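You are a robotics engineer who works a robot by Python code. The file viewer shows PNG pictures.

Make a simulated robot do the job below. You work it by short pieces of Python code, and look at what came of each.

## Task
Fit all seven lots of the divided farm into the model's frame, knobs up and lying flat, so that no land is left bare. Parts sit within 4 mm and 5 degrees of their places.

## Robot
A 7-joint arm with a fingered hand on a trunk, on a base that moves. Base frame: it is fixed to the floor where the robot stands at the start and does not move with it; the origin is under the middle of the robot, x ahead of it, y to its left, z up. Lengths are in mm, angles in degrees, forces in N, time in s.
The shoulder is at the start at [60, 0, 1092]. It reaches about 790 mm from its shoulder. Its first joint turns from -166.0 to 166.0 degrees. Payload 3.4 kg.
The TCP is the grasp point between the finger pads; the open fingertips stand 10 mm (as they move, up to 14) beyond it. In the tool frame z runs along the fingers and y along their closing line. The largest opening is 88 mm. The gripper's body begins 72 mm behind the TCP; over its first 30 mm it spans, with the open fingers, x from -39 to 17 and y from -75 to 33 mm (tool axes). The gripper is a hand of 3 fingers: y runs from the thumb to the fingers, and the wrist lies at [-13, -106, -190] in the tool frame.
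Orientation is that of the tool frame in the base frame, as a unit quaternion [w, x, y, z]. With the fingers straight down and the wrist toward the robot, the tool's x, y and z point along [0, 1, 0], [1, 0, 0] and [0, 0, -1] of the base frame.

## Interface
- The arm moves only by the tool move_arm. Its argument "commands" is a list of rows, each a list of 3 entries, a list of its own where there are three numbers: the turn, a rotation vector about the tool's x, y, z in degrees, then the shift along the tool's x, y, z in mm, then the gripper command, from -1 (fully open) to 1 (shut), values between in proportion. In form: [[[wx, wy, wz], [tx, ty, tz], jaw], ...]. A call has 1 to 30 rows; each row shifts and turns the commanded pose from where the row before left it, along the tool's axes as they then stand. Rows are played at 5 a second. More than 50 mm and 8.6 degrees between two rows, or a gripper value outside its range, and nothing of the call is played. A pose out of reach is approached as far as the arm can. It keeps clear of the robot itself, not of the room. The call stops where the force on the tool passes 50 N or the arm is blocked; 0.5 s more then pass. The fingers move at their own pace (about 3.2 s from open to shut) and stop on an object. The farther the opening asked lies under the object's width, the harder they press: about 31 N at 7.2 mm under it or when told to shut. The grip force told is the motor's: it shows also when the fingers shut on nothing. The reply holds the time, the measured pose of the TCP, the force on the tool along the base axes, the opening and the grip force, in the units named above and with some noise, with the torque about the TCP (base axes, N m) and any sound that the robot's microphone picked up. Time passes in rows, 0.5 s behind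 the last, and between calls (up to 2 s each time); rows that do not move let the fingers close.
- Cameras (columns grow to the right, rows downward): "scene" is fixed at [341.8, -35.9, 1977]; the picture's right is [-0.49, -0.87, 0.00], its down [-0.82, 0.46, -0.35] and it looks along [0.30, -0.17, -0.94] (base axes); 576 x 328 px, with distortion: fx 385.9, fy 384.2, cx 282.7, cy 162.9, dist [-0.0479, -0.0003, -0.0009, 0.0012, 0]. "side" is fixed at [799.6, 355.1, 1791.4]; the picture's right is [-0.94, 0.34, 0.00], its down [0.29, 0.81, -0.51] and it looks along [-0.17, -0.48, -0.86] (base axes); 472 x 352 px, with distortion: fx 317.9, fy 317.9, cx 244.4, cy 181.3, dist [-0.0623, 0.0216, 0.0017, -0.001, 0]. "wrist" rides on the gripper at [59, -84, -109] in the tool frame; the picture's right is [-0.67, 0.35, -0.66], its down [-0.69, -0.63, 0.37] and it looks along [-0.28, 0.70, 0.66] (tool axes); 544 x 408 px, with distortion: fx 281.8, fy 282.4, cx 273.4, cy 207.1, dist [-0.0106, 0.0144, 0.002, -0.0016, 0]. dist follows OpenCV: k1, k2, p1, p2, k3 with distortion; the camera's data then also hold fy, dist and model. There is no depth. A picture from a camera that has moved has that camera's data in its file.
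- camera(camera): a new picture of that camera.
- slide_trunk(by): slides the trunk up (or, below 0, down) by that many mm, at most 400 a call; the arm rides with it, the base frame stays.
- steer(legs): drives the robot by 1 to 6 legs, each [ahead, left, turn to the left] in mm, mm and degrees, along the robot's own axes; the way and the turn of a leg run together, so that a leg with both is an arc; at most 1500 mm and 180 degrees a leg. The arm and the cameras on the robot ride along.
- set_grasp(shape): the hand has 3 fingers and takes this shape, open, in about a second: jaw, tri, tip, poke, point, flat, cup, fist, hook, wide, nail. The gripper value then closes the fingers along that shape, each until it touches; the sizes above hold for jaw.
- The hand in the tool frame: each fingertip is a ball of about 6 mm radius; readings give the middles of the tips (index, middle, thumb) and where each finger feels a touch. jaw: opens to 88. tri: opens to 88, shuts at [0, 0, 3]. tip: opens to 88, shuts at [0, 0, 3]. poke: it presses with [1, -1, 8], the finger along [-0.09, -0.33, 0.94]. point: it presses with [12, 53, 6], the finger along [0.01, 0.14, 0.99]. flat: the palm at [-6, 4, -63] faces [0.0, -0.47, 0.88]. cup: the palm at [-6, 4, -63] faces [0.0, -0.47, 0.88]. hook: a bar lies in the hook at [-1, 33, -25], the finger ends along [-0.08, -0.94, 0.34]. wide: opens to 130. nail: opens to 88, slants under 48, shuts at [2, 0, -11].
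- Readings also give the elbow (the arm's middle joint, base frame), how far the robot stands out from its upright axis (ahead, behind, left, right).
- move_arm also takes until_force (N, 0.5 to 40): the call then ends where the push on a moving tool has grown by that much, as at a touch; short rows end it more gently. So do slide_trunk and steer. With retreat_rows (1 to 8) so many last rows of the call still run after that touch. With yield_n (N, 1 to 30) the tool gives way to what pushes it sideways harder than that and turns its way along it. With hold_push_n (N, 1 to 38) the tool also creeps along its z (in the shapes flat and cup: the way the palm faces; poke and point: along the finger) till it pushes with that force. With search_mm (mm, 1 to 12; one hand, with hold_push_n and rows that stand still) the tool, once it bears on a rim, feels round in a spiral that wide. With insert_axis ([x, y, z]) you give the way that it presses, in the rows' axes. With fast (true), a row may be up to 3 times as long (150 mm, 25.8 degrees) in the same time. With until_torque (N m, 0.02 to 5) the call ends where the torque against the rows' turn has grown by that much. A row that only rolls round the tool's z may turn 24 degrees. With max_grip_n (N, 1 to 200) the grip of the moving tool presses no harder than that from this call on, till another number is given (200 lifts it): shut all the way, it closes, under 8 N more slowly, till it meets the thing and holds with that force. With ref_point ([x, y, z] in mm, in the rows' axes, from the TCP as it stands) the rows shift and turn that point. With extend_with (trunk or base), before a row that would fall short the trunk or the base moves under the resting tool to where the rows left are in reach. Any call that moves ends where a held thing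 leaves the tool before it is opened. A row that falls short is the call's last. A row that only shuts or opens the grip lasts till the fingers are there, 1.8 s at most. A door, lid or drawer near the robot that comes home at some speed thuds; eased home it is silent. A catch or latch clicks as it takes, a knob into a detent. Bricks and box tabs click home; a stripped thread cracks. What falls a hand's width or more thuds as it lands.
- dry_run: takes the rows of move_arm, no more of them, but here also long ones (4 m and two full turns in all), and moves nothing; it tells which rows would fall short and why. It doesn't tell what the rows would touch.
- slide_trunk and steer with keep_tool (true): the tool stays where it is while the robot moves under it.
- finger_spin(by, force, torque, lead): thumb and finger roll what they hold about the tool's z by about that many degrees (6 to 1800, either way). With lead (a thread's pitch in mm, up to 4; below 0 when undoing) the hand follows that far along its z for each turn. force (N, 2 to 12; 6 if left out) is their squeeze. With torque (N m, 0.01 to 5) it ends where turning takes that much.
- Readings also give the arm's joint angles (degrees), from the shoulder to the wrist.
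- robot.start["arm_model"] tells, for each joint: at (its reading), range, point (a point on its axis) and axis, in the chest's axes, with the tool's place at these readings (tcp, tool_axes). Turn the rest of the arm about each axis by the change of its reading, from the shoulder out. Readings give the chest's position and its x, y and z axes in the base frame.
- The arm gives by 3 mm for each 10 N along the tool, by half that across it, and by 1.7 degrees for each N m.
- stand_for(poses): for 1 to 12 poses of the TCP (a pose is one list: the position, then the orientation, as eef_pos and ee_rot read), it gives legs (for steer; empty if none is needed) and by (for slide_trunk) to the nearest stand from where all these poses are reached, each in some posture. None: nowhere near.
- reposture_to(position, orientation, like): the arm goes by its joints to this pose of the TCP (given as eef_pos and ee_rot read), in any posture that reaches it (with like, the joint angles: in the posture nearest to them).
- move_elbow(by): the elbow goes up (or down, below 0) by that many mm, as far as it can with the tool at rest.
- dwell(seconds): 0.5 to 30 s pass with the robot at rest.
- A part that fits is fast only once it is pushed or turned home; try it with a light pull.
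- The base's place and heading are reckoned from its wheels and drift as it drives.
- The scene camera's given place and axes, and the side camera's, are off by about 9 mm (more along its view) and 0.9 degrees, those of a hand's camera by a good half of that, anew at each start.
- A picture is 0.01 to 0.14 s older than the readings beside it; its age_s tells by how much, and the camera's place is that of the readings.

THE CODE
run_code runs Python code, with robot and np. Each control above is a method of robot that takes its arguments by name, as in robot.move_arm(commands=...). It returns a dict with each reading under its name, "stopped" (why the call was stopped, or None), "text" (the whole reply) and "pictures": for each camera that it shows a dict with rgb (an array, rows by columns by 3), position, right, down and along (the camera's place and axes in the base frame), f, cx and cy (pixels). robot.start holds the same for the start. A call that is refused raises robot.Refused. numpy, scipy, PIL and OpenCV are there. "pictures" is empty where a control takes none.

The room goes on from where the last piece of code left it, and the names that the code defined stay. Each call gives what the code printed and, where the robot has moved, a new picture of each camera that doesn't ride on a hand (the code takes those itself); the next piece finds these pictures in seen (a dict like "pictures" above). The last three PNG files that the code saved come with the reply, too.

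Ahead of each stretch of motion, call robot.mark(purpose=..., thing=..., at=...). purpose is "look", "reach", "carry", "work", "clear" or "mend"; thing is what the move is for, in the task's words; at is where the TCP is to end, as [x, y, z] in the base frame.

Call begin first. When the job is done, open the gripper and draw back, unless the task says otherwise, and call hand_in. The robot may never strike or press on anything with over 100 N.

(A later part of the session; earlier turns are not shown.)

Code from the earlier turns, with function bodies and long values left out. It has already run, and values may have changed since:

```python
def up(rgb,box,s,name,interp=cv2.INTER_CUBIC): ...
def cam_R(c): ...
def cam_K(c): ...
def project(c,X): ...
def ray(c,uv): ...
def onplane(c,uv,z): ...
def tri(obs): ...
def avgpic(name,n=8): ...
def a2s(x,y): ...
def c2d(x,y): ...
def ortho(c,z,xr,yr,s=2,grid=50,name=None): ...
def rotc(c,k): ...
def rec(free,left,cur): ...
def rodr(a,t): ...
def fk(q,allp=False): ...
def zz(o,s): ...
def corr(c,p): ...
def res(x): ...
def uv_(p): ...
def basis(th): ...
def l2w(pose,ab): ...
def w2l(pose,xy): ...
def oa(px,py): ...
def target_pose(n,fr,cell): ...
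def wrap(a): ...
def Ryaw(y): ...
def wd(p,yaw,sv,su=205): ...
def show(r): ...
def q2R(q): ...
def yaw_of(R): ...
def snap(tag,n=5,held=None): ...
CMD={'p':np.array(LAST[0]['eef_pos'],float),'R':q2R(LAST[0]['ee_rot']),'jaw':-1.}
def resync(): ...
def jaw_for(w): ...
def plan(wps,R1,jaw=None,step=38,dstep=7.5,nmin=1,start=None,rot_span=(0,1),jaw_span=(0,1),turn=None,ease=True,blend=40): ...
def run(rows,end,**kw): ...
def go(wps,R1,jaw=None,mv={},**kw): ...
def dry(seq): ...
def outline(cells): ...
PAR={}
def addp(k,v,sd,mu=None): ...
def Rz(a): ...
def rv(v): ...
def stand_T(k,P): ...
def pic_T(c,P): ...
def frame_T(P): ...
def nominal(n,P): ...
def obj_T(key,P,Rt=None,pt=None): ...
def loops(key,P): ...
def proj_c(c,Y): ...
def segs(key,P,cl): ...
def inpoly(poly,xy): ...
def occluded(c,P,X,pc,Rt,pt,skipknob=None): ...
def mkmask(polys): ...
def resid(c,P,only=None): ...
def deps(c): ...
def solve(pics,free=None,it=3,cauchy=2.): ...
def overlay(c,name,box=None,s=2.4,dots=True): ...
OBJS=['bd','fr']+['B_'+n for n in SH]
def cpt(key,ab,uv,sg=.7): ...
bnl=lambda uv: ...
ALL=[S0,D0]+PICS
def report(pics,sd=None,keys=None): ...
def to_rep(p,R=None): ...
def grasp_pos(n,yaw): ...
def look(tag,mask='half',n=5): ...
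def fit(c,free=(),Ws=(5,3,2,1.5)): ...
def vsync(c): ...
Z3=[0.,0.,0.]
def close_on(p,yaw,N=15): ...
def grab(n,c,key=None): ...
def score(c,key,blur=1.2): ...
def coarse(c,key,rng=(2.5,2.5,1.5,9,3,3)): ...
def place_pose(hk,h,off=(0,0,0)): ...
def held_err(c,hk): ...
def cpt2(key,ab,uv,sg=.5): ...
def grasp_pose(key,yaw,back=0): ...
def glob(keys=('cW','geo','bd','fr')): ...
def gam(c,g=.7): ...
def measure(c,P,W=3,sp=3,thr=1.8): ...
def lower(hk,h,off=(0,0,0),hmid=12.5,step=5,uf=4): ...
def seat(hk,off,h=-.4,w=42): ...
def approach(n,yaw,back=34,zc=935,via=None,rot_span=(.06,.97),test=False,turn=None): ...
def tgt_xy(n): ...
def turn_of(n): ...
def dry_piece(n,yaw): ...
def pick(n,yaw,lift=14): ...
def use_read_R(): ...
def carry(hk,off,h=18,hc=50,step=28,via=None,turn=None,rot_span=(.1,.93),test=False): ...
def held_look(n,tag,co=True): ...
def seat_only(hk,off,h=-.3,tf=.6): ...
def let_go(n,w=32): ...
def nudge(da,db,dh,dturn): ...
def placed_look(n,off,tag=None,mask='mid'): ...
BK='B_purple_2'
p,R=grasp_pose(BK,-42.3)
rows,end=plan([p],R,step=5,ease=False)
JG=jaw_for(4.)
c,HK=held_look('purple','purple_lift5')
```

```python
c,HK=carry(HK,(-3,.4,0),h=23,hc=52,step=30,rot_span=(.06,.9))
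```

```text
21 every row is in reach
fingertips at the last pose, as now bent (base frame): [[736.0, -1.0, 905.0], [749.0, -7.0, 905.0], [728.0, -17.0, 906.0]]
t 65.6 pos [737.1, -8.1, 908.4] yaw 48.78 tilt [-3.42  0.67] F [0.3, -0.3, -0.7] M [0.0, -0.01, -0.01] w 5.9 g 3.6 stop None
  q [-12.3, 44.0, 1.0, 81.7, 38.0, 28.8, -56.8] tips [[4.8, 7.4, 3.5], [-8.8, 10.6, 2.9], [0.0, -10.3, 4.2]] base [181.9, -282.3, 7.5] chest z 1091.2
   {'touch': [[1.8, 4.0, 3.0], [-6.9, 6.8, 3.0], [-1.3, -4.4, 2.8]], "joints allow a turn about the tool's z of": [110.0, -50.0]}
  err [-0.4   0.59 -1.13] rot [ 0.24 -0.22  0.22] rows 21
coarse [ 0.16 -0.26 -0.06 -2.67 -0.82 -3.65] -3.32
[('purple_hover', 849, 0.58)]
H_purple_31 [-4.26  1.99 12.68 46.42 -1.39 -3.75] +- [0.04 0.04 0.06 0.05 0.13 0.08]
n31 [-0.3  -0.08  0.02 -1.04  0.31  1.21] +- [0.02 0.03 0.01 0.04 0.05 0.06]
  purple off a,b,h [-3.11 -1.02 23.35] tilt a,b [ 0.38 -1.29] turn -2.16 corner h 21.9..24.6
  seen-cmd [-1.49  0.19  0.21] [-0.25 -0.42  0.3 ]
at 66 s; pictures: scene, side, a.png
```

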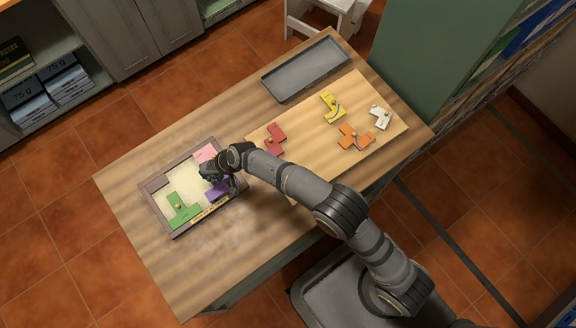

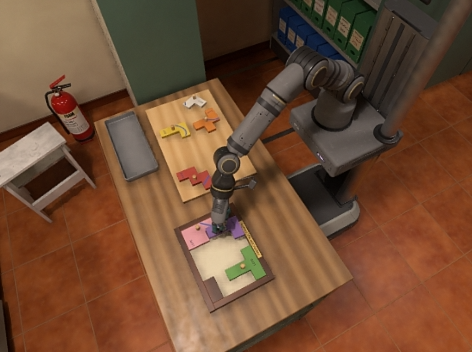

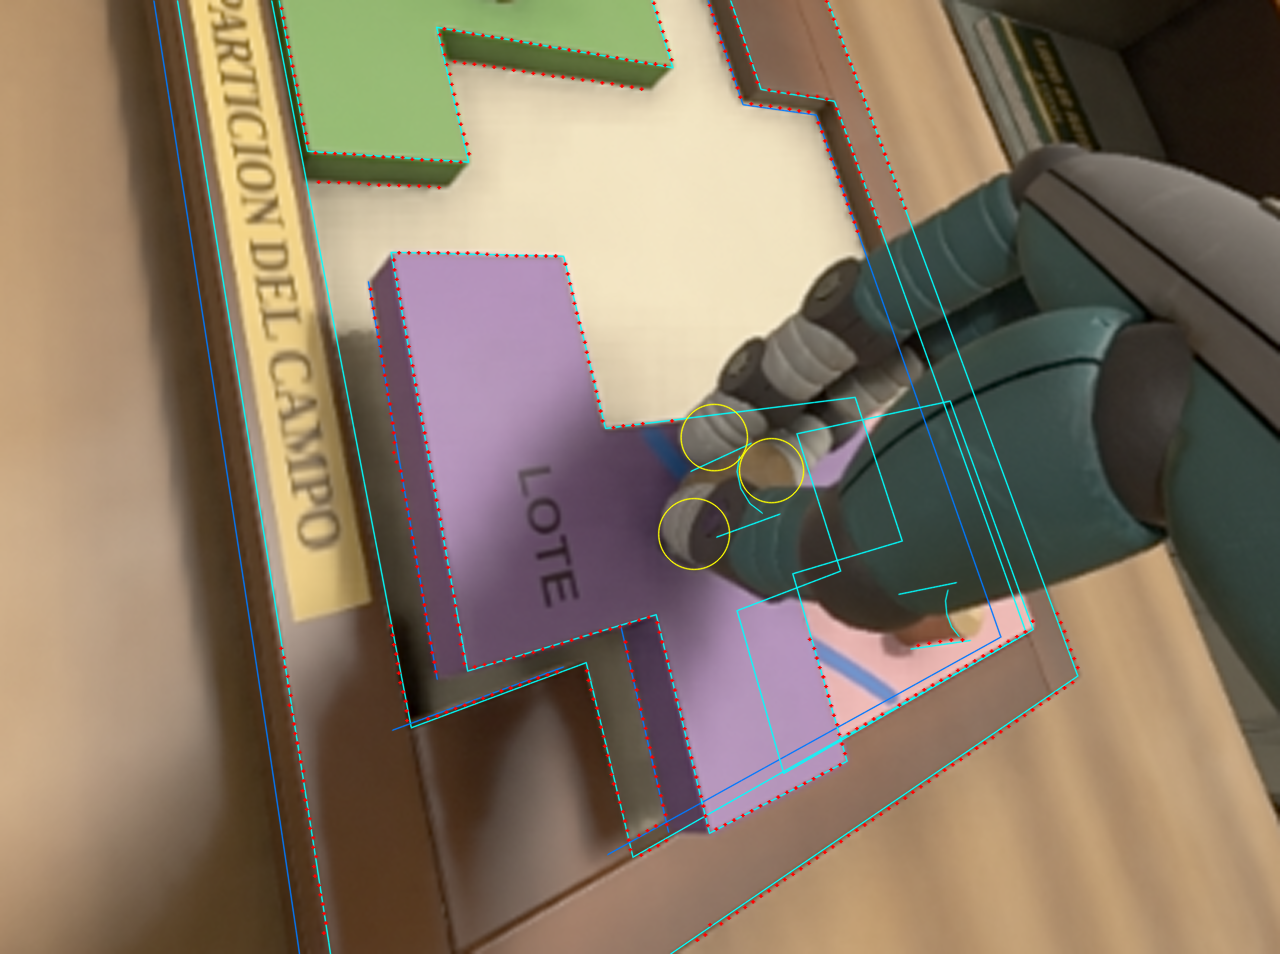

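```python
ALL.append(c);PKEYS=lambda:[k for k in OBJS if k[0]=='P'];glob(['geo','fr']+PKEYS());held_err(c,HK);vsync(c)
def poly_at(n,off):
    ab,a=nominal(n,PAR);return loops('P_'+n,PAR)[0][0]@Rz(a+off[2])[:2,:2].T+ab+np.array(off[:2])
def sdist(poly,pts):
    a=poly;b=np.roll(poly,-1,0);d=b-a;t=np.clip(((pts[:,None]-a)*d).sum(2)/(d*d).sum(1),0,1)
    return np.linalg.norm(pts[:,None]-a-t[...,None]*d,axis=2).min(1)*np.where(inpoly(poly,pts),-1,1)
def clearance(n,off):
    P=poly_at(n,off);pts=np.concatenate([a+np.linspace(0,1,int(np.linalg.norm(b-a)*2))[:,None]*(b-a) for a,b in zip(P,np.roll(P,-1,0))])
    o={'wall':round(float((-sdist(loops('fr',PAR)[0][0],pts)).min()),2)}
    for k in PKEYS():
        m=k.split('_')[1]
        if m!=n:
            v=sdist(poly_at(m,PAR[k]),pts).min()
            if v<8:o[m]=round(float(v),2)
    return o
print(clearance('purple',(-2.5,.3,0)))
def lower(hk,h,off=(0,0,0),hmid=15.5,step=5,uf=4):
    p,R=place_pose(hk,h,off);pm,_=place_pose(hk,hmid,off)
    r1,e1=plan([pm],R,step=step,dstep=2.5,ease=False,rot_span=(0,.6));r2,e2=plan([p],R,step=step,start=e1,ease=True)
    return run(r1+r2,e2,until_force=uf)
r=lower(HK,2,(-2.5,.3,0))
c,HK=held_look('purple','purple_low');overlay(gam(c),'a.png',(50,110,450,408),3.2)
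```

```text
[('S0', 261, 0.27), ('D0', 254, 0.19), ('start', 259, 0.39), ('stand1', 509, 0.34), ('mid', 669, 0.3), ('green_pre', 535, 0.47), ('green_at', 550, 0.53), ('green_shut', 633, 0.54), ('green_hover', 518, 0.8), ('green_pre2', 762, 0.37), ('green_shut2', 671, 0.51), ('green_lift', 673, 0.41), ('green_hover2', 641, 0.38), ('green_low', 583, 0.46), ('green_set', 516, 0.44), ('pink_pre', 550, 0.42), ('pink_hover', 601, 0.7), ('pink_set', 540, 0.78), ('purple_pre', 371, 0.51), ('purple_hover', 849, 0.52)]
geo [33.96  0.53 11.57  6.42 18.16] +- [0.02 0.01 0.03 0.02 0.05]
fr [766.18  58.7    7.44 861.87   8.69   0.86  17.83] +- [0.27 0.24 0.04 0.4  0.02 0.04 0.05]
P_pink_20 [0.05 1.09 0.35] +- [0.07 0.06 0.05]
P_green_12 [-0.74 -0.73 -0.13] +- [0.05 0.05 0.03]
  purple off a,b,h [-3.17 -0.59 22.7 ] tilt a,b [ 0.4  -1.17] turn -2.12 corner h 21.3..23.8
  seen-cmd [ 0.43 -0.03 -0.69] [ 0.17 -0.02  0.02]
{'wall': 1.69, 'pink': 1.54}
t 67.5 pos [737.3, -11.2, 888.2] yaw 50.59 tilt [-4.1   1.47] F [1.1, 0.2, 0.5] M [-0.04, 0.01, 0.01] w 6.1 g 3.3 stop None
  q [-9.0, 47.3, 4.3, 80.6, 39.6, 28.4, -61.7] tips [[4.8, 7.4, 3.5], [-8.8, 10.6, 2.9], [0.0, -10.3, 4.2]] base [181.9, -282.3, 7.5] chest z 1091.2
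   {'touch': [[2.7, 4.2, 3.5], [-6.9, 6.7, 3.4], [-1.6, -4.6, 2.6]], "joints allow a turn about the tool's z of": [110.0, -50.0]}
  err [-0.31 -1.52 -0.22] rot [ 0.12  0.33 -0.42] rows 6
coarse [-0.24 -0.26 -0.13  1.7  -1.58 -3.64] -3.74
[('purple_low', 787, 0.55)]
H_purple_32 [-4.49  1.63 12.5  48.05 -1.6  -3.78] +- [0.04 0.04 0.06 0.05 0.13 0.08]
n32 [-0.1  -0.06  0.07 -1.02 -0.41  0.23] +- [0.02 0.02 0.01 0.03 0.03 0.04]
  purple off a,b,h [-1.68 -0.2   1.76] tilt a,b [0.03 0.16] turn 1.31 corner h 1.6..1.9
  seen-cmd [-0.37 -0.45 -0.42] [-0.02  0.16 -0.31]
at 67 s; pictures: scene, side, a.png
```

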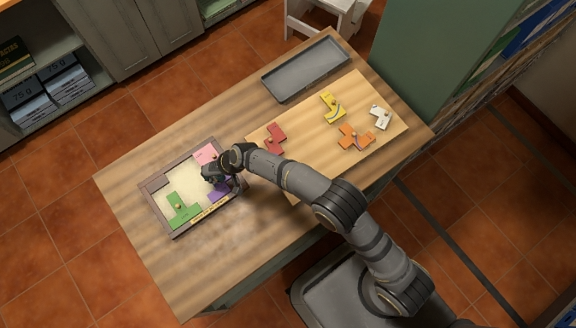

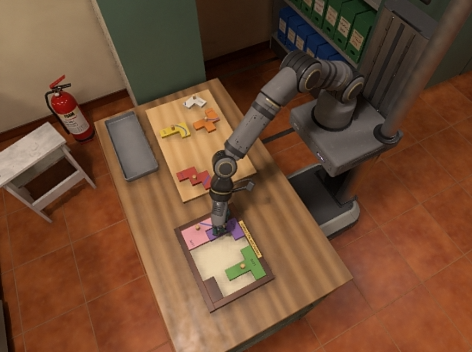

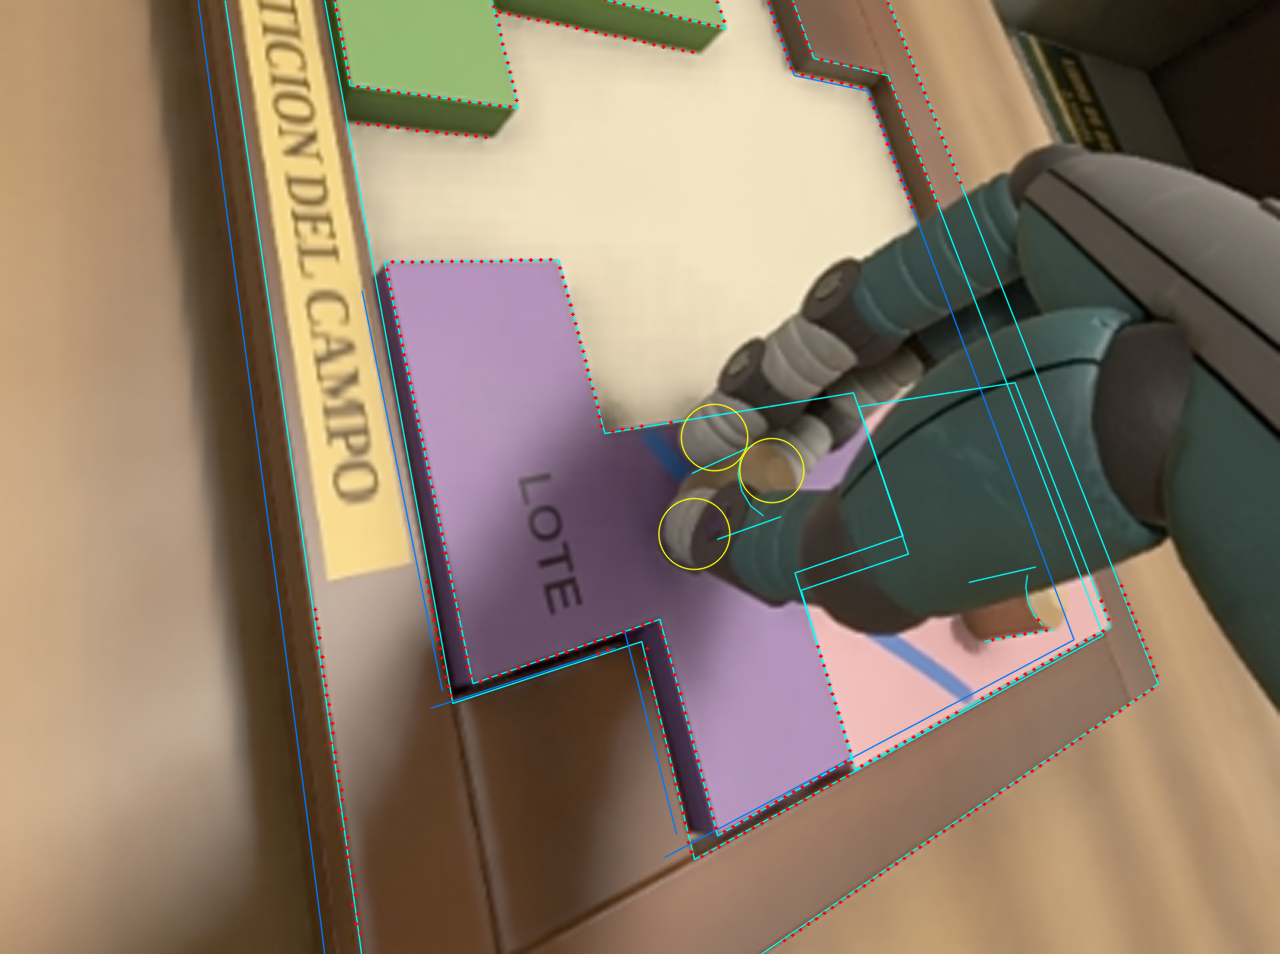

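```python
seat_only(HK,(1.4,-.9,0),h=-.4,tf=.8)
let_go('purple',30)
c,PK=placed_look('purple',(1.2,-.9,0));ALL.append(c);glob(['geo','fr']+PKEYS());vsync(c);overlay(gam(c),'a.png',(50,60,450,408),3.2)
```

```text
t 68.2 pos [735.6, -13.0, 885.7] yaw 49.61 tilt [-3.26  1.08] F [0.9, 0.2, 1.6] M [0.01, 0.04, 0.01] w 6.2 g 3.4 stop None
  q [-9.1, 46.6, 4.3, 82.4, 39.9, 26.2, -61.7] tips [[4.8, 7.4, 3.5], [-8.8, 10.6, 2.9], [0.0, -10.3, 4.2]] base [181.9, -282.3, 7.5] chest z 1091.2
   {'touch': [[2.5, 3.8, 3.2], [-6.4, 6.9, 3.2], [-0.7, -5.2, 1.9]], "joints allow a turn about the tool's z of": [110.0, -50.0]}
  err [-1.21  0.07 -0.08] rot [0.09 0.13 0.23] rows 2
t 69.6 pos [735.5, -13.3, 885.2] yaw 49.61 tilt [-3.12  1.15] F [-0.2, 0.4, -0.4] M [0.0, 0.03, 0.01] w 28.0 g 0.0 stop None
  q [-9.2, 46.6, 4.3, 82.4, 39.9, 26.2, -61.7] tips [[5.7, 20.7, 3.8], [-8.8, 21.1, 4.4], [-0.3, -22.2, 2.7]] base [181.9, -282.3, 7.5] chest z 1091.2
   {'mean force': [0.11, 0.2, 0.69], "joints allow a turn about the tool's z of": [110.0, -50.0]}
  err [-1.31 -0.23 -0.58] rot [ 0.16 -0.01  0.22] rows 1
[('purple_set', 674, 0.47)]
P_purple_33 [ 0.53 -1.32  0.06] +- [0.05 0.04 0.04]
n33 [-0.03 -0.18 -0.15  0.23  0.18 -0.39] +- [0.02 0.02 0.02 0.04 0.04 0.04]
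  seen-cmd [-0.71 -0.07 -0.13] [-0.03 -0.04  0.11]
[('S0', 261, 0.28), ('D0', 254, 0.19), ('start', 259, 0.39), ('stand1', 509, 0.33), ('mid', 670, 0.29), ('green_pre', 536, 0.46), ('green_at', 549, 0.52), ('green_shut', 632, 0.55), ('green_hover', 518, 0.79), ('green_pre2', 763, 0.34), ('green_shut2', 672, 0.48), ('green_lift', 673, 0.39), ('green_hover2', 641, 0.38), ('green_low', 582, 0.48), ('green_set', 500, 0.41), ('pink_pre', 550, 0.43), ('pink_hover', 602, 0.71), ('pink_set', 536, 0.79), ('purple_pre', 371, 0.51), ('purple_hover', 849, 0.47), ('purple_set', 676, 0.41)]
geo [33.96  0.53 11.57  6.41 18.15] +- [0.02 0.01 0.02 0.02 0.04]
fr [766.1   58.63   7.46 861.94   8.66   0.8   17.75] +- [0.26 0.23 0.04 0.39 0.02 0.04 0.04]
P_pink_20 [-0.09  0.99  0.3 ] +- [0.06 0.06 0.05]
P_purple_33 [ 0.49 -1.22  0.05] +- [0.06 0.06 0.04]
P_green_12 [-0.65 -0.57 -0.14] +- [0.04 0.04 0.02]
  seen-cmd [ 0.06  0.   -0.04] [0.01 0.02 0.01]
at 70 s; pictures: scene, side, a.png
```

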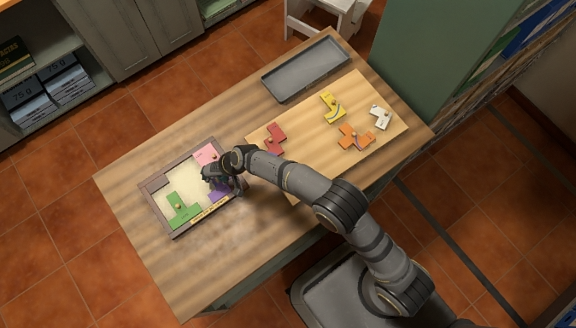

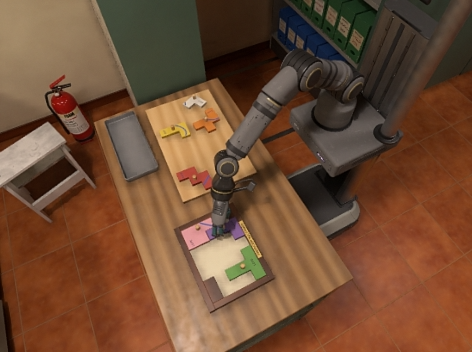

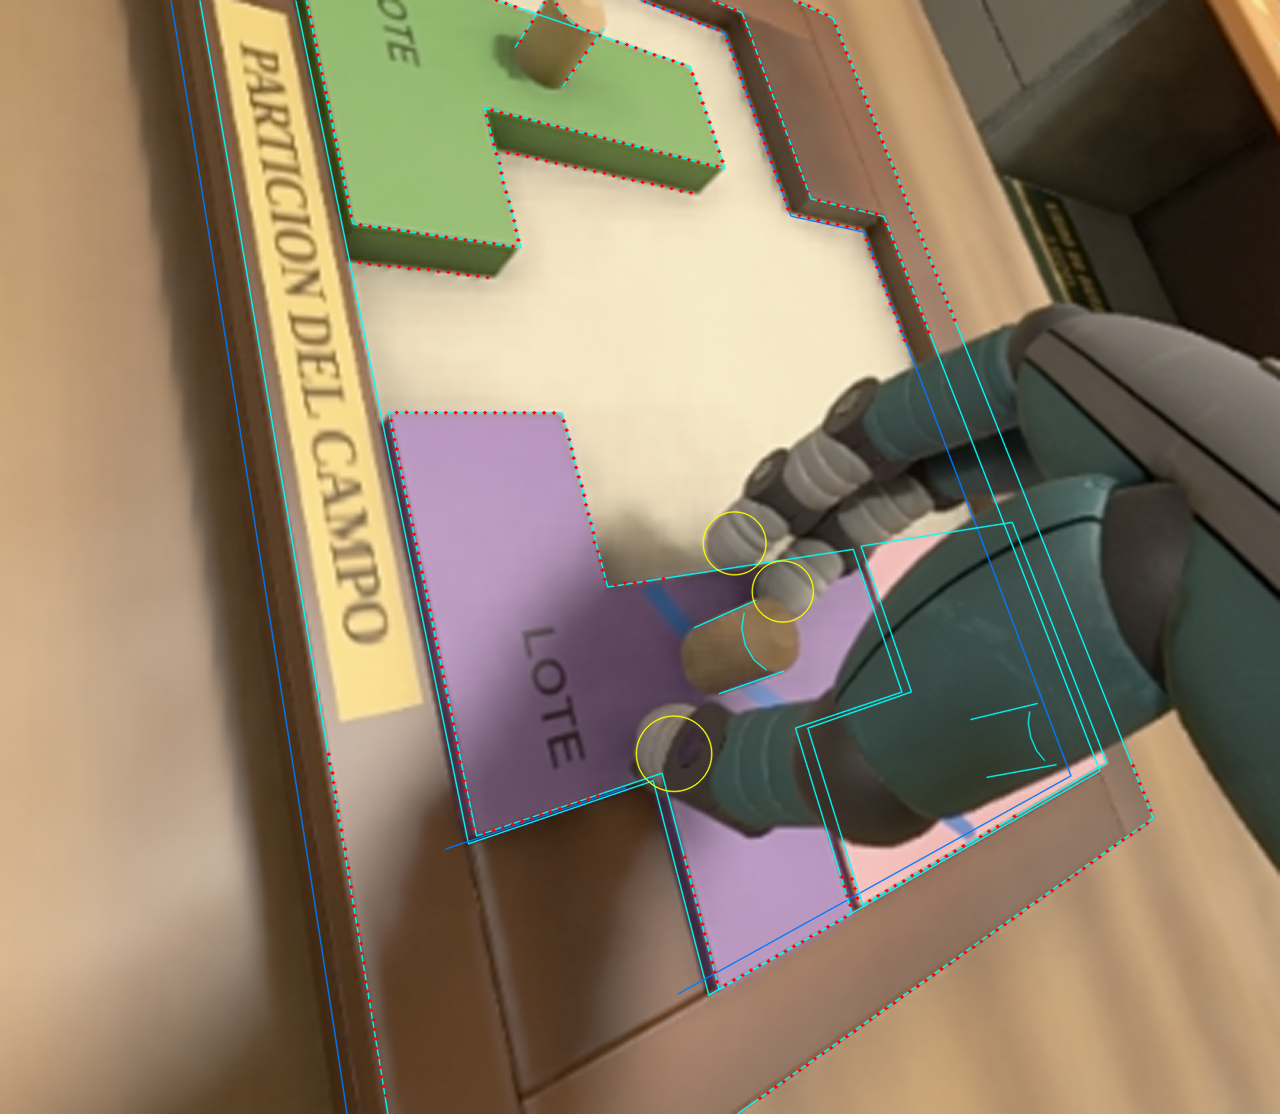

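```python
def report(pics,sd=None,keys=None):
    L=[(c['tag'],len(r),round(float(np.median(np.abs(r))*1.48),2)) for c in pics for r in [resid(c,PAR)]]
    print(L if len(L)<4 else [l for l in L[:-1] if l[2]>.9]+L[-1:])
    for k in keys or sd:print(' ',k,PAR[k],'+-',sd[k] if sd and k in sd else '')
KT=np.array([-1.5,.7,12.7])
dry_piece('orange',-35)
use_read_R()
c=approach('orange',-35,back=36,zc=938)
```

```text
orange turn 86.8535501745306 wrist 355.7386309876712 494.1677878095145
11 every row is in reach
fingertips at the last pose, as now bent (base frame): [[740.0, 74.0, 881.0], [752.0, 65.0, 881.0], [718.0, 36.0, 882.0]]
14 every row is in reach
fingertips at the last pose, as now bent (base frame): [[688.0, -454.0, 921.0], [680.0, -466.0, 922.0], [649.0, -434.0, 923.0]]
t 73.0 pos [667.0, -446.3, 926.7] yaw -34.97 tilt [-0.2  -0.11] F [-0.7, -0.7, 0.0] M [0.02, 0.01, 0.02] w 40.1 g 0.1 stop None
  q [-7.1, 25.5, -39.8, 117.6, 39.0, 8.1, -18.9] tips [[4.8, 25.3, 4.9], [-8.4, 27.1, 3.6], [-0.2, -26.7, 2.3]] base [181.9, -282.3, 7.5] chest z 1091.0
   {"joints allow a turn about the tool's z of": [150.0, -190.0]}
  err [-0.72 -0.57  2.4 ] rot [-0.11  0.2   0.03] rows 14
[('orange_pre', 400, 0.58)]
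  n34 [-0.02 -0.01 -0.05 -0.62  1.01 -0.43] +- [0.04 0.03 0.02 0.03 0.04 0.06]
[('orange_pre', 399, 0.45)]
  cW [-0.75 -0.29  0.28 -4.25 -3.22 -9.09] +- [0.03 0.03 0.03 0.26 0.23 0.34]
  geo [33.97  0.52 11.56  6.41 18.16] +- [0.02 0.01 0.02 0.02 0.04]
  B_orange [ 667.41 -447.58   10.64] +- [0.22 0.21 0.05]
  seen-cmd [0.12 0.16 2.07] [ 0.02  0.17 -0.01]
at 73 s; pictures: scene, side, a.png
```

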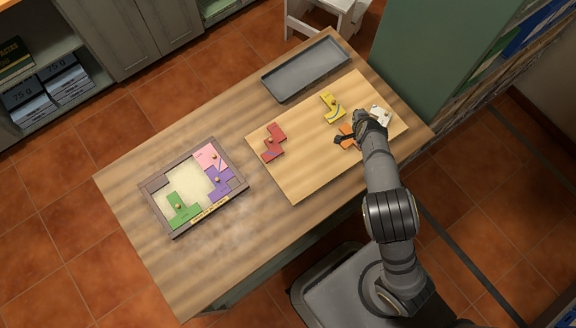

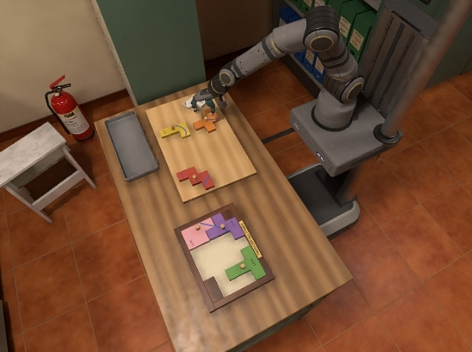

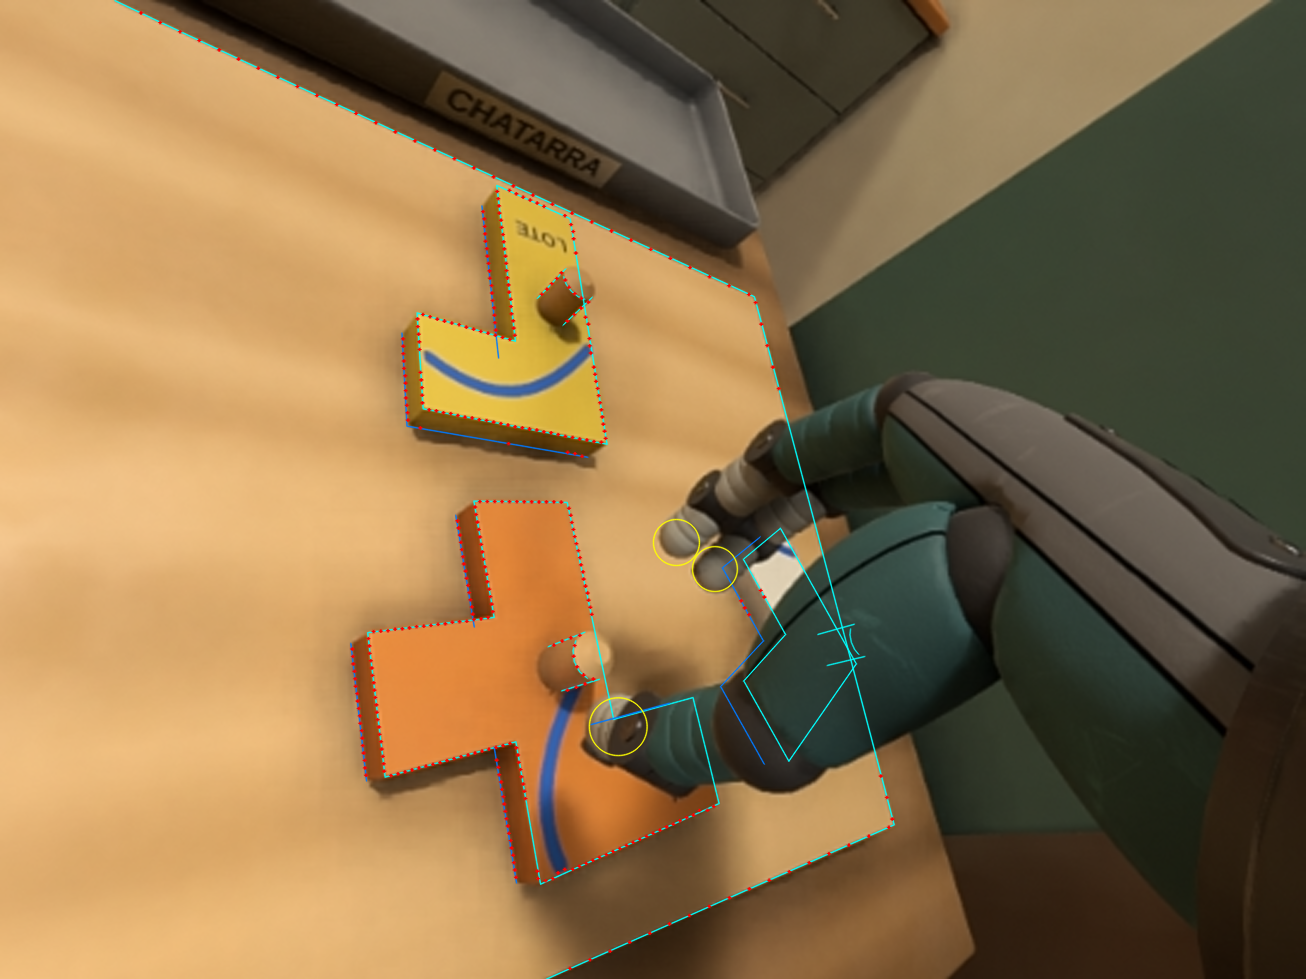

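```python
def pick(n,yaw,lift=16,wcmd=3.5,cap=5):
    key='B_'+n;use_read_R();p,R=grasp_pose(key,yaw);JG=jaw_for(wcmd)
    rows,end=plan([grasp_pose(key,yaw,21)[0],p],R,jaw=jaw_for(27),step=13,blend=8)
    end['jaw']=JG
    r=run(rows+[[Z3,Z3,jaw_for(27)]]+[[Z3,Z3,JG]]*2,end,max_grip_n=cap)
    c=look(n+'_shut','shut');c['skip']=[key];fit(c);c['skip']=[]
    hk=grab(n,c);print('  expected',PAR[hk]);PAR[hk][0]-=1;coarse(c,hk);fit(c,[hk],Ws=(3,2,1.5));vsync(c)
    if len(r.get('touch',[]))<3 or r['width']<3 or PAR[hk][0]<-4.7:
        overlay(gam(c),'a.png');print('CHECK GRIP');return c,hk
    robot.mark(purpose='carry',thing=n+' lot',at=place_pose(hk,0)[0].tolist())
    r=go([CMD['p']+[0,0,lift]],CMD['R'],step=8)
    c,hk=held_look(n,n+'_lift',True);overlay(gam(c),'a.png',(50,110,450,408),3.2);return c,hk
c,HK=pick('orange',-35)
```

```text
t 75.7 pos [667.7, -446.4, 887.7] yaw -34.82 tilt [0. 0.] F [-0.4, 1.7, 0.0] M [-0.01, 0.02, 0.02] w 9.4 g 4.1 stop None
  q [7.4, 28.5, -23.5, 117.7, 41.4, 0.4, -23.4] tips [[5.4, 9.4, 3.3], [-8.8, 9.9, 2.6], [-0.1, -9.7, 2.4]] base [181.9, -282.3, 7.5] chest z 1091.0
   {'mean force': [0.18, -0.06, -0.25], 'touch': [[1.3, 4.6, 3.4], [-6.1, 6.2, 3.1], [-1.2, -6.0, 1.5]], "joints allow a turn about the tool's z of": [0.0, 0.0]}
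  err [-0.   -0.45 -0.68] rot [ 0.   -0.    0.18] rows 7
[('orange_shut', 209, 0.36)]
  n35 [ 0.07 -0.01  0.12  0.    1.24 -0.66] +- [0.04 0.03 0.04 0.07 0.07 0.07]
  expected [-1.69  0.42 12.14 45.55  0.    0.  ]
coarse [ 0.53  0.34 -0.26  0.69 -0.11  0.21] -2.7
[('orange_shut', 411, 0.46)]
  H_orange_35 [-2.2   1.   11.76 46.37  0.05  0.29] +- [0.05 0.05 0.08 0.04 0.08 0.07]
  n35 [ 0.07 -0.01  0.12  0.    1.24 -0.66] +- [0.04 0.03 0.04 0.07 0.07 0.07]
  seen-cmd [ 0.35  0.   -0.56] [-0.    0.07  0.1 ]
t 77.1 pos [668.0, -447.1, 904.4] yaw -34.82 tilt [0. 0.] F [-0.1, 0.4, 0.7] M [-0.03, -0.03, 0.0] w 8.4 g 5.3 stop None
  q [1.3, 27.0, -30.3, 117.8, 41.1, 3.6, -22.1] tips [[6.1, 8.3, 2.8], [-8.8, 9.9, 2.6], [-0.1, -9.7, 2.4]] base [181.9, -282.3, 7.5] chest z 1091.0
   {'touch': [[1.5, 5.6, 3.1], [-7.4, 5.9, 3.3], [-0.4, -5.3, 1.7]], "joints allow a turn about the tool's z of": [170.0, 0.0]}
  err [-0.05 -1.15  0.58] rot [ 0.   -0.07  0.09] rows 4
coarse [ 0.01  0.33 -0.04 -1.55  0.19  1.96] -2.83
[('orange_lift', 407, 0.55)]
  H_orange_36 [-2.12  1.29 11.61 44.82  0.45  2.29] +- [0.05 0.05 0.08 0.04 0.07 0.06]
  n36 [ 0.01 -0.02  0.01  0.72  1.36  0.73] +- [0.04 0.03 0.04 0.07 0.08 0.08]
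  orange off a,b,h [ 489.35 -129.09   18.78] tilt a,b [-0.63  2.5 ] turn -87.52 corner h 15.9..20.9
  seen-cmd [-0.03  0.17  0.14] [ 0.03 -0.    0.04]
at 77 s; pictures: scene, side, a.png
```

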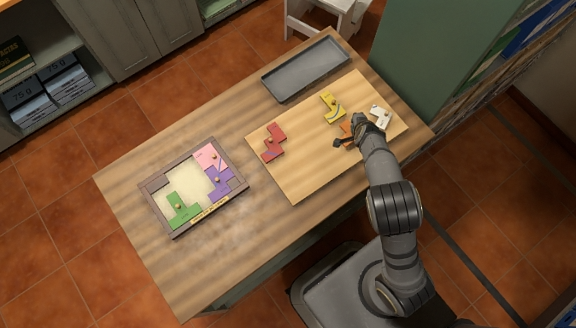

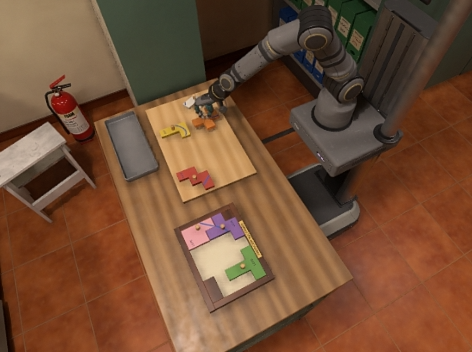

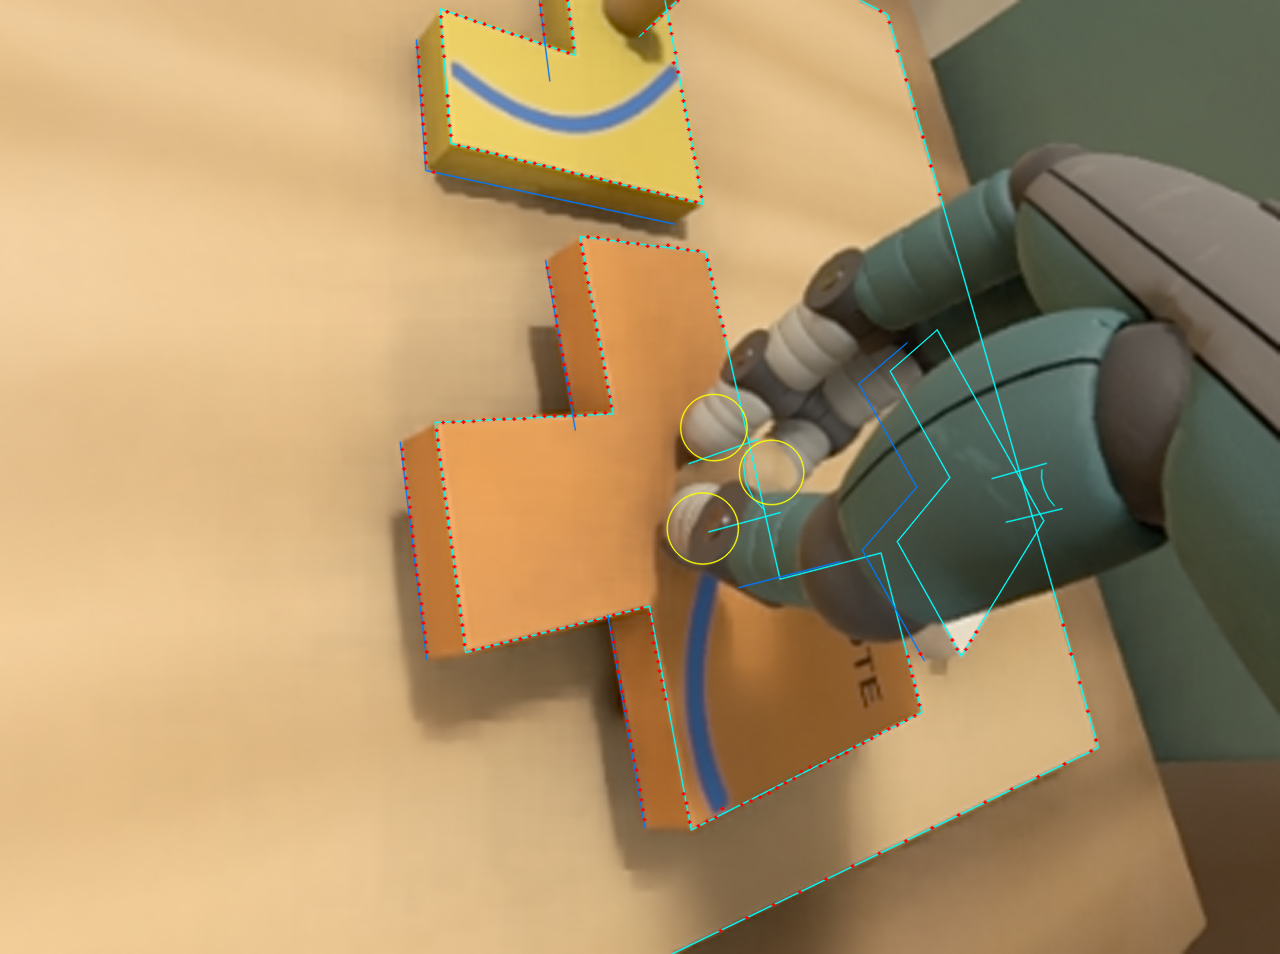

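```python
print(clearance('orange',(0,2.5,0)))
c,HK=carry(HK,(0,2.5,0),h=23,hc=52,step=30,rot_span=(.15,.92))
```

```text
{'wall': 3.84, 'pink': 1.05, 'purple': 1.52, 'green': 1.66}
20 every row is in reach
fingertips at the last pose, as now bent (base frame): [[733.0, 64.0, 904.0], [746.0, 56.0, 905.0], [726.0, 46.0, 905.0]]
t 81.5 pos [733.8, 54.1, 907.3] yaw 52.30 tilt [ 2.09 -0.96] F [-0.2, -0.4, -0.7] M [0.04, 0.07, -0.01] w 8.0 g 5.4 stop None
  q [-21.6, 47.2, -1.3, 76.8, 34.3, 24.0, -51.7] tips [[4.8, 8.4, 2.9], [-8.8, 9.9, 2.6], [-0.1, -9.7, 2.4]] base [181.9, -282.3, 7.5] chest z 1090.9
   {'touch': [[2.5, 6.1, 3.1], [-5.5, 6.3, 2.6], [-1.0, -5.9, 2.1]], "joints allow a turn about the tool's z of": [100.0, -50.0]}
  err [ 1.94 -0.88 -0.78] rot [ 0.09 -0.01 -0.37] rows 20
coarse [-0.32  0.02 -0.17  0.3  -1.63  0.97] -3.06
[('orange_hover', 814, 0.54)]
  H_orange_37 [-2.51  1.3  11.55 45.11 -1.78  0.91] +- [0.05 0.05 0.07 0.04 0.08 0.07]
  n37 [-0.03 -0.1   0.01 -0.45  0.61  0.73] +- [0.02 0.02 0.02 0.02 0.03 0.04]
  orange off a,b,h [ 0.21  5.51 22.51] tilt a,b [2.67 0.54] turn -0.08 corner h 20.0..24.7
  seen-cmd [ 2.16  0.27 -0.58] [-0.04 -0.12 -0.42]
at 81 s; pictures: scene, side, a.png
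```

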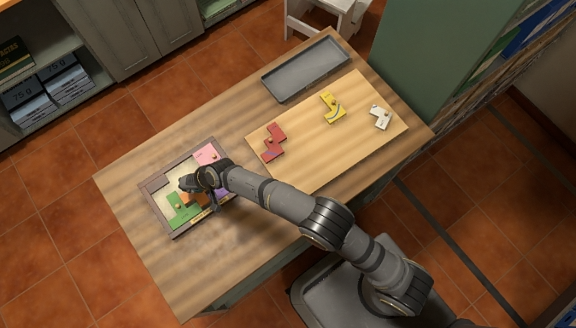

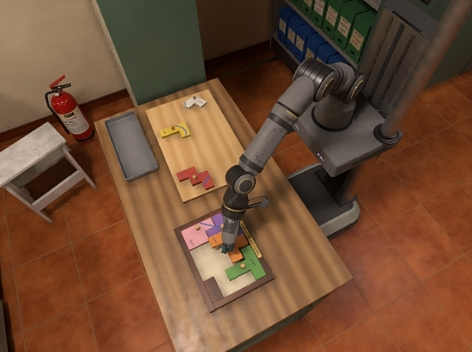

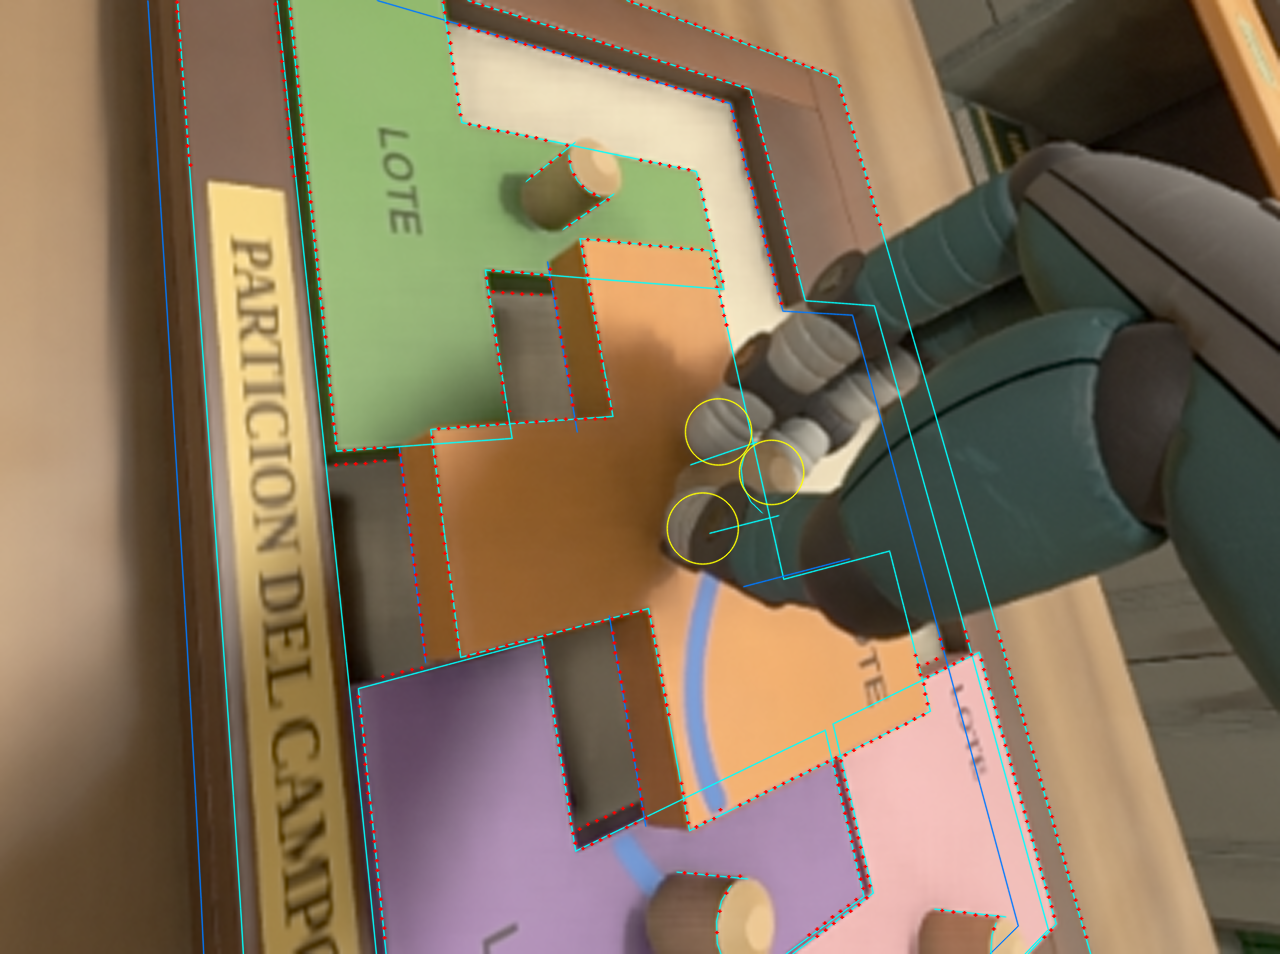

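```python
ALL.append(c);glob(['geo','fr']+PKEYS());held_err(c,HK);vsync(c)
off=(-.15,1.4,0);print(clearance('orange',off))
r=lower(HK,2,off)
c,HK=held_look('orange','orange_low');overlay(gam(c),'a.png',(50,110,450,408),3.2)
```

```text
[('orange_hover', 815, 0.51)]
  geo [33.97  0.53 11.55  6.41 18.16] +- [0.02 0.01 0.02 0.02 0.04]
  fr [765.94  58.54   7.51 862.01   8.69   0.81  17.66] +- [0.24 0.22 0.03 0.39 0.02 0.03 0.04]
  P_pink_20 [-0.1   0.91  0.31] +- [0.05 0.05 0.04]
  P_purple_33 [ 0.43 -0.99  0.05] +- [0.05 0.05 0.03]
  P_green_12 [-0.66 -0.22 -0.2 ] +- [0.04 0.03 0.02]
  orange off a,b,h [ 0.2   5.72 22.5 ] tilt a,b [2.6  0.54] turn -0.09 corner h 20.1..24.6
  seen-cmd [ 0.16 -0.07 -0.03] [0.   0.06 0.01]
{'wall': 2.74, 'pink': 1.23, 'purple': 1.59, 'green': 1.5}
t 83.0 pos [728.9, 54.8, 889.8] yaw 52.66 tilt [-0.01 -2.17] F [-0.1, 0.3, 3.9] M [0.04, 0.0, 0.04] w 5.4 g 5.1 stop None
  q [-22.1, 50.1, -1.9, 74.6, 33.5, 25.8, -50.5] tips [[5.2, 7.7, 3.8], [-9.4, 9.7, 2.3], [1.2, -10.2, 2.9]] base [181.9, -282.3, 7.5] chest z 1091.0
   {'touch': [[2.1, 5.6, 3.2], [-5.7, 5.2, 2.7], [-0.6, -4.7, 3.4]], "joints allow a turn about the tool's z of": [100.0, -50.0]}
  err [-1.96 -0.51  2.7 ] rot [-0.21 -0.34  0.27] rows 6
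coarse [-0.17 -0.16 -0.39 -1.18 -0.99 -3.67] -3.64
[('orange_low', 814, 0.47)]
  H_orange_38 [-2.94  1.61 11.25 43.78 -1.81 -4.52] +- [0.05 0.05 0.07 0.05 0.08 0.08]
  n38 [ 0.09 -0.01 -0.02  0.74  0.4   0.11] +- [0.02 0.02 0.01 0.02 0.03 0.03]
  orange off a,b,h [0.83 2.21 4.41] tilt a,b [ 4.16 -4.01] turn -0.95 corner h -0.4..11.6
  seen-cmd [-0.53 -0.12  2.03] [-0.21 -0.27  0.3 ]
at 83 s; pictures: scene, side, a.png
```

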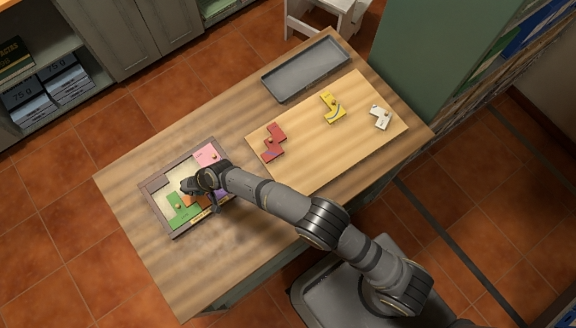

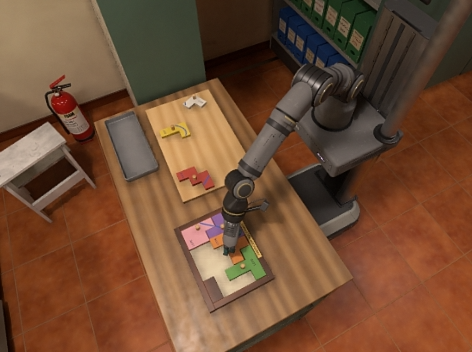

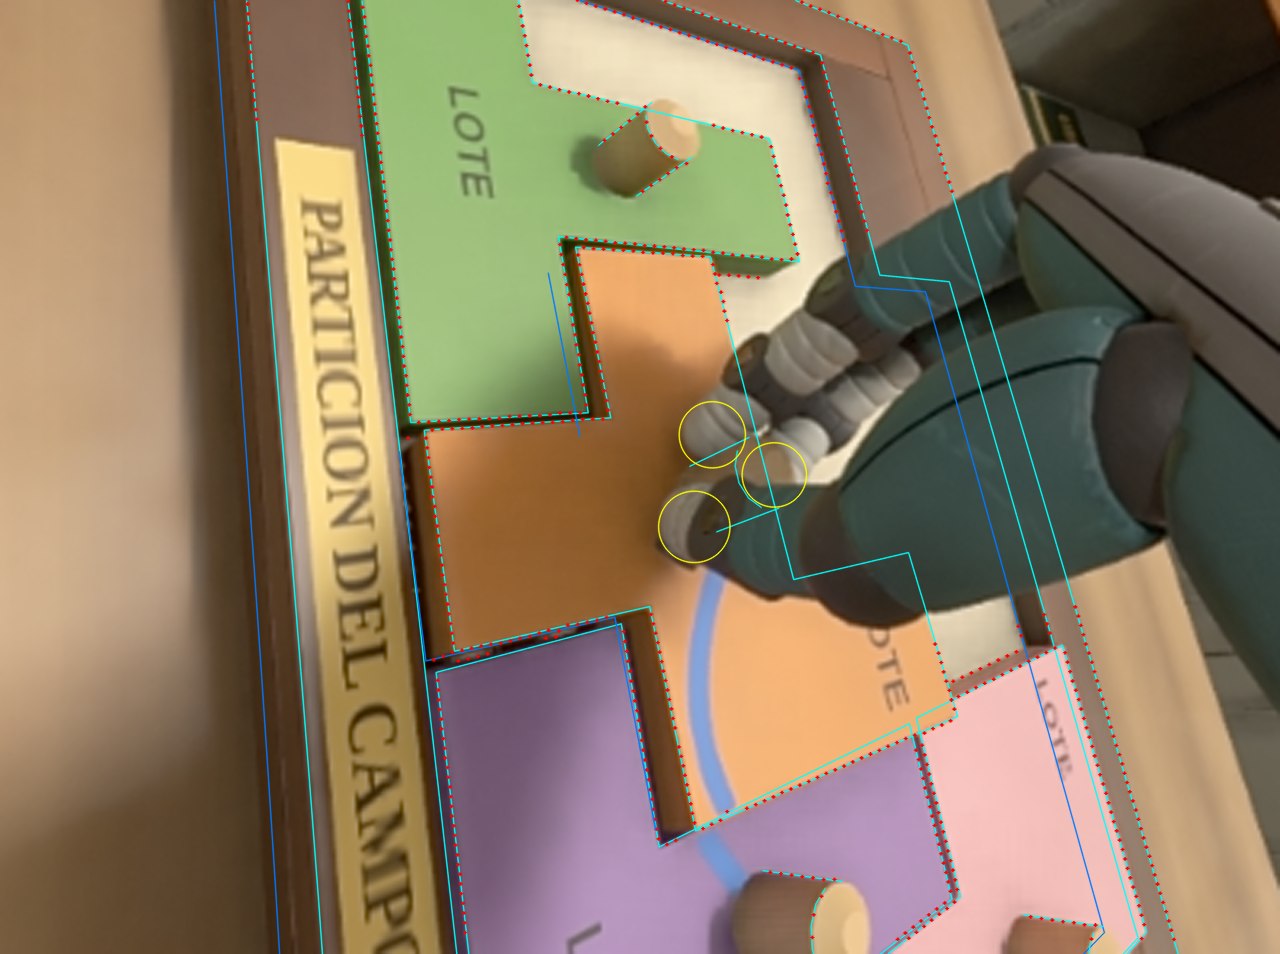

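```python
nudge(-1.,-1.8,3.,1.2)
c,HK=held_look('orange','orange_low2');overlay(gam(c),'a.png',(50,110,450,408),3.2)
```

```text
t 83.7 pos [728.7, 54.3, 891.3] yaw 53.64 tilt [-0.43 -2.03] F [-0.3, -0.5, -0.5] M [0.03, -0.01, 0.03] w 5.4 g 4.9 stop None
  q [-21.4, 50.0, -1.1, 74.5, 33.5, 26.5, -51.6] tips [[5.2, 7.7, 3.8], [-9.4, 9.7, 2.3], [1.2, -10.2, 2.9]] base [181.9, -282.3, 7.5] chest z 1090.9
   {'touch': [[2.1, 6.1, 3.8], [-5.8, 6.0, 2.7], [-1.3, -5.2, 2.5]], "joints allow a turn about the tool's z of": [100.0, -50.0]}
  err [ 0.28 -1.65 -0.83] rot [ 0.14  0.38 -0.25] rows 2
coarse [ 0.19 -0.1   0.6  -0.21 -2.85 -2.05] -3.39
[('orange_low2', 775, 0.45)]
  H_orange_39 [-2.84  1.73 11.93 43.29 -2.77 -2.76] +- [0.05 0.05 0.08 0.05 0.08 0.08]
  n39 [ 0.12 -0.08 -0.05 -0.57 -1.52  0.07] +- [0.02 0.02 0.02 0.02 0.03 0.04]
  orange off a,b,h [-0.06  0.69  4.56] tilt a,b [ 3.31 -1.84] turn -0.44 corner h 1.1..9.1
  seen-cmd [ 0.57 -0.71 -2.11] [ 0.16  0.3  -0.18]
at 84 s; pictures: scene, side, a.png
```

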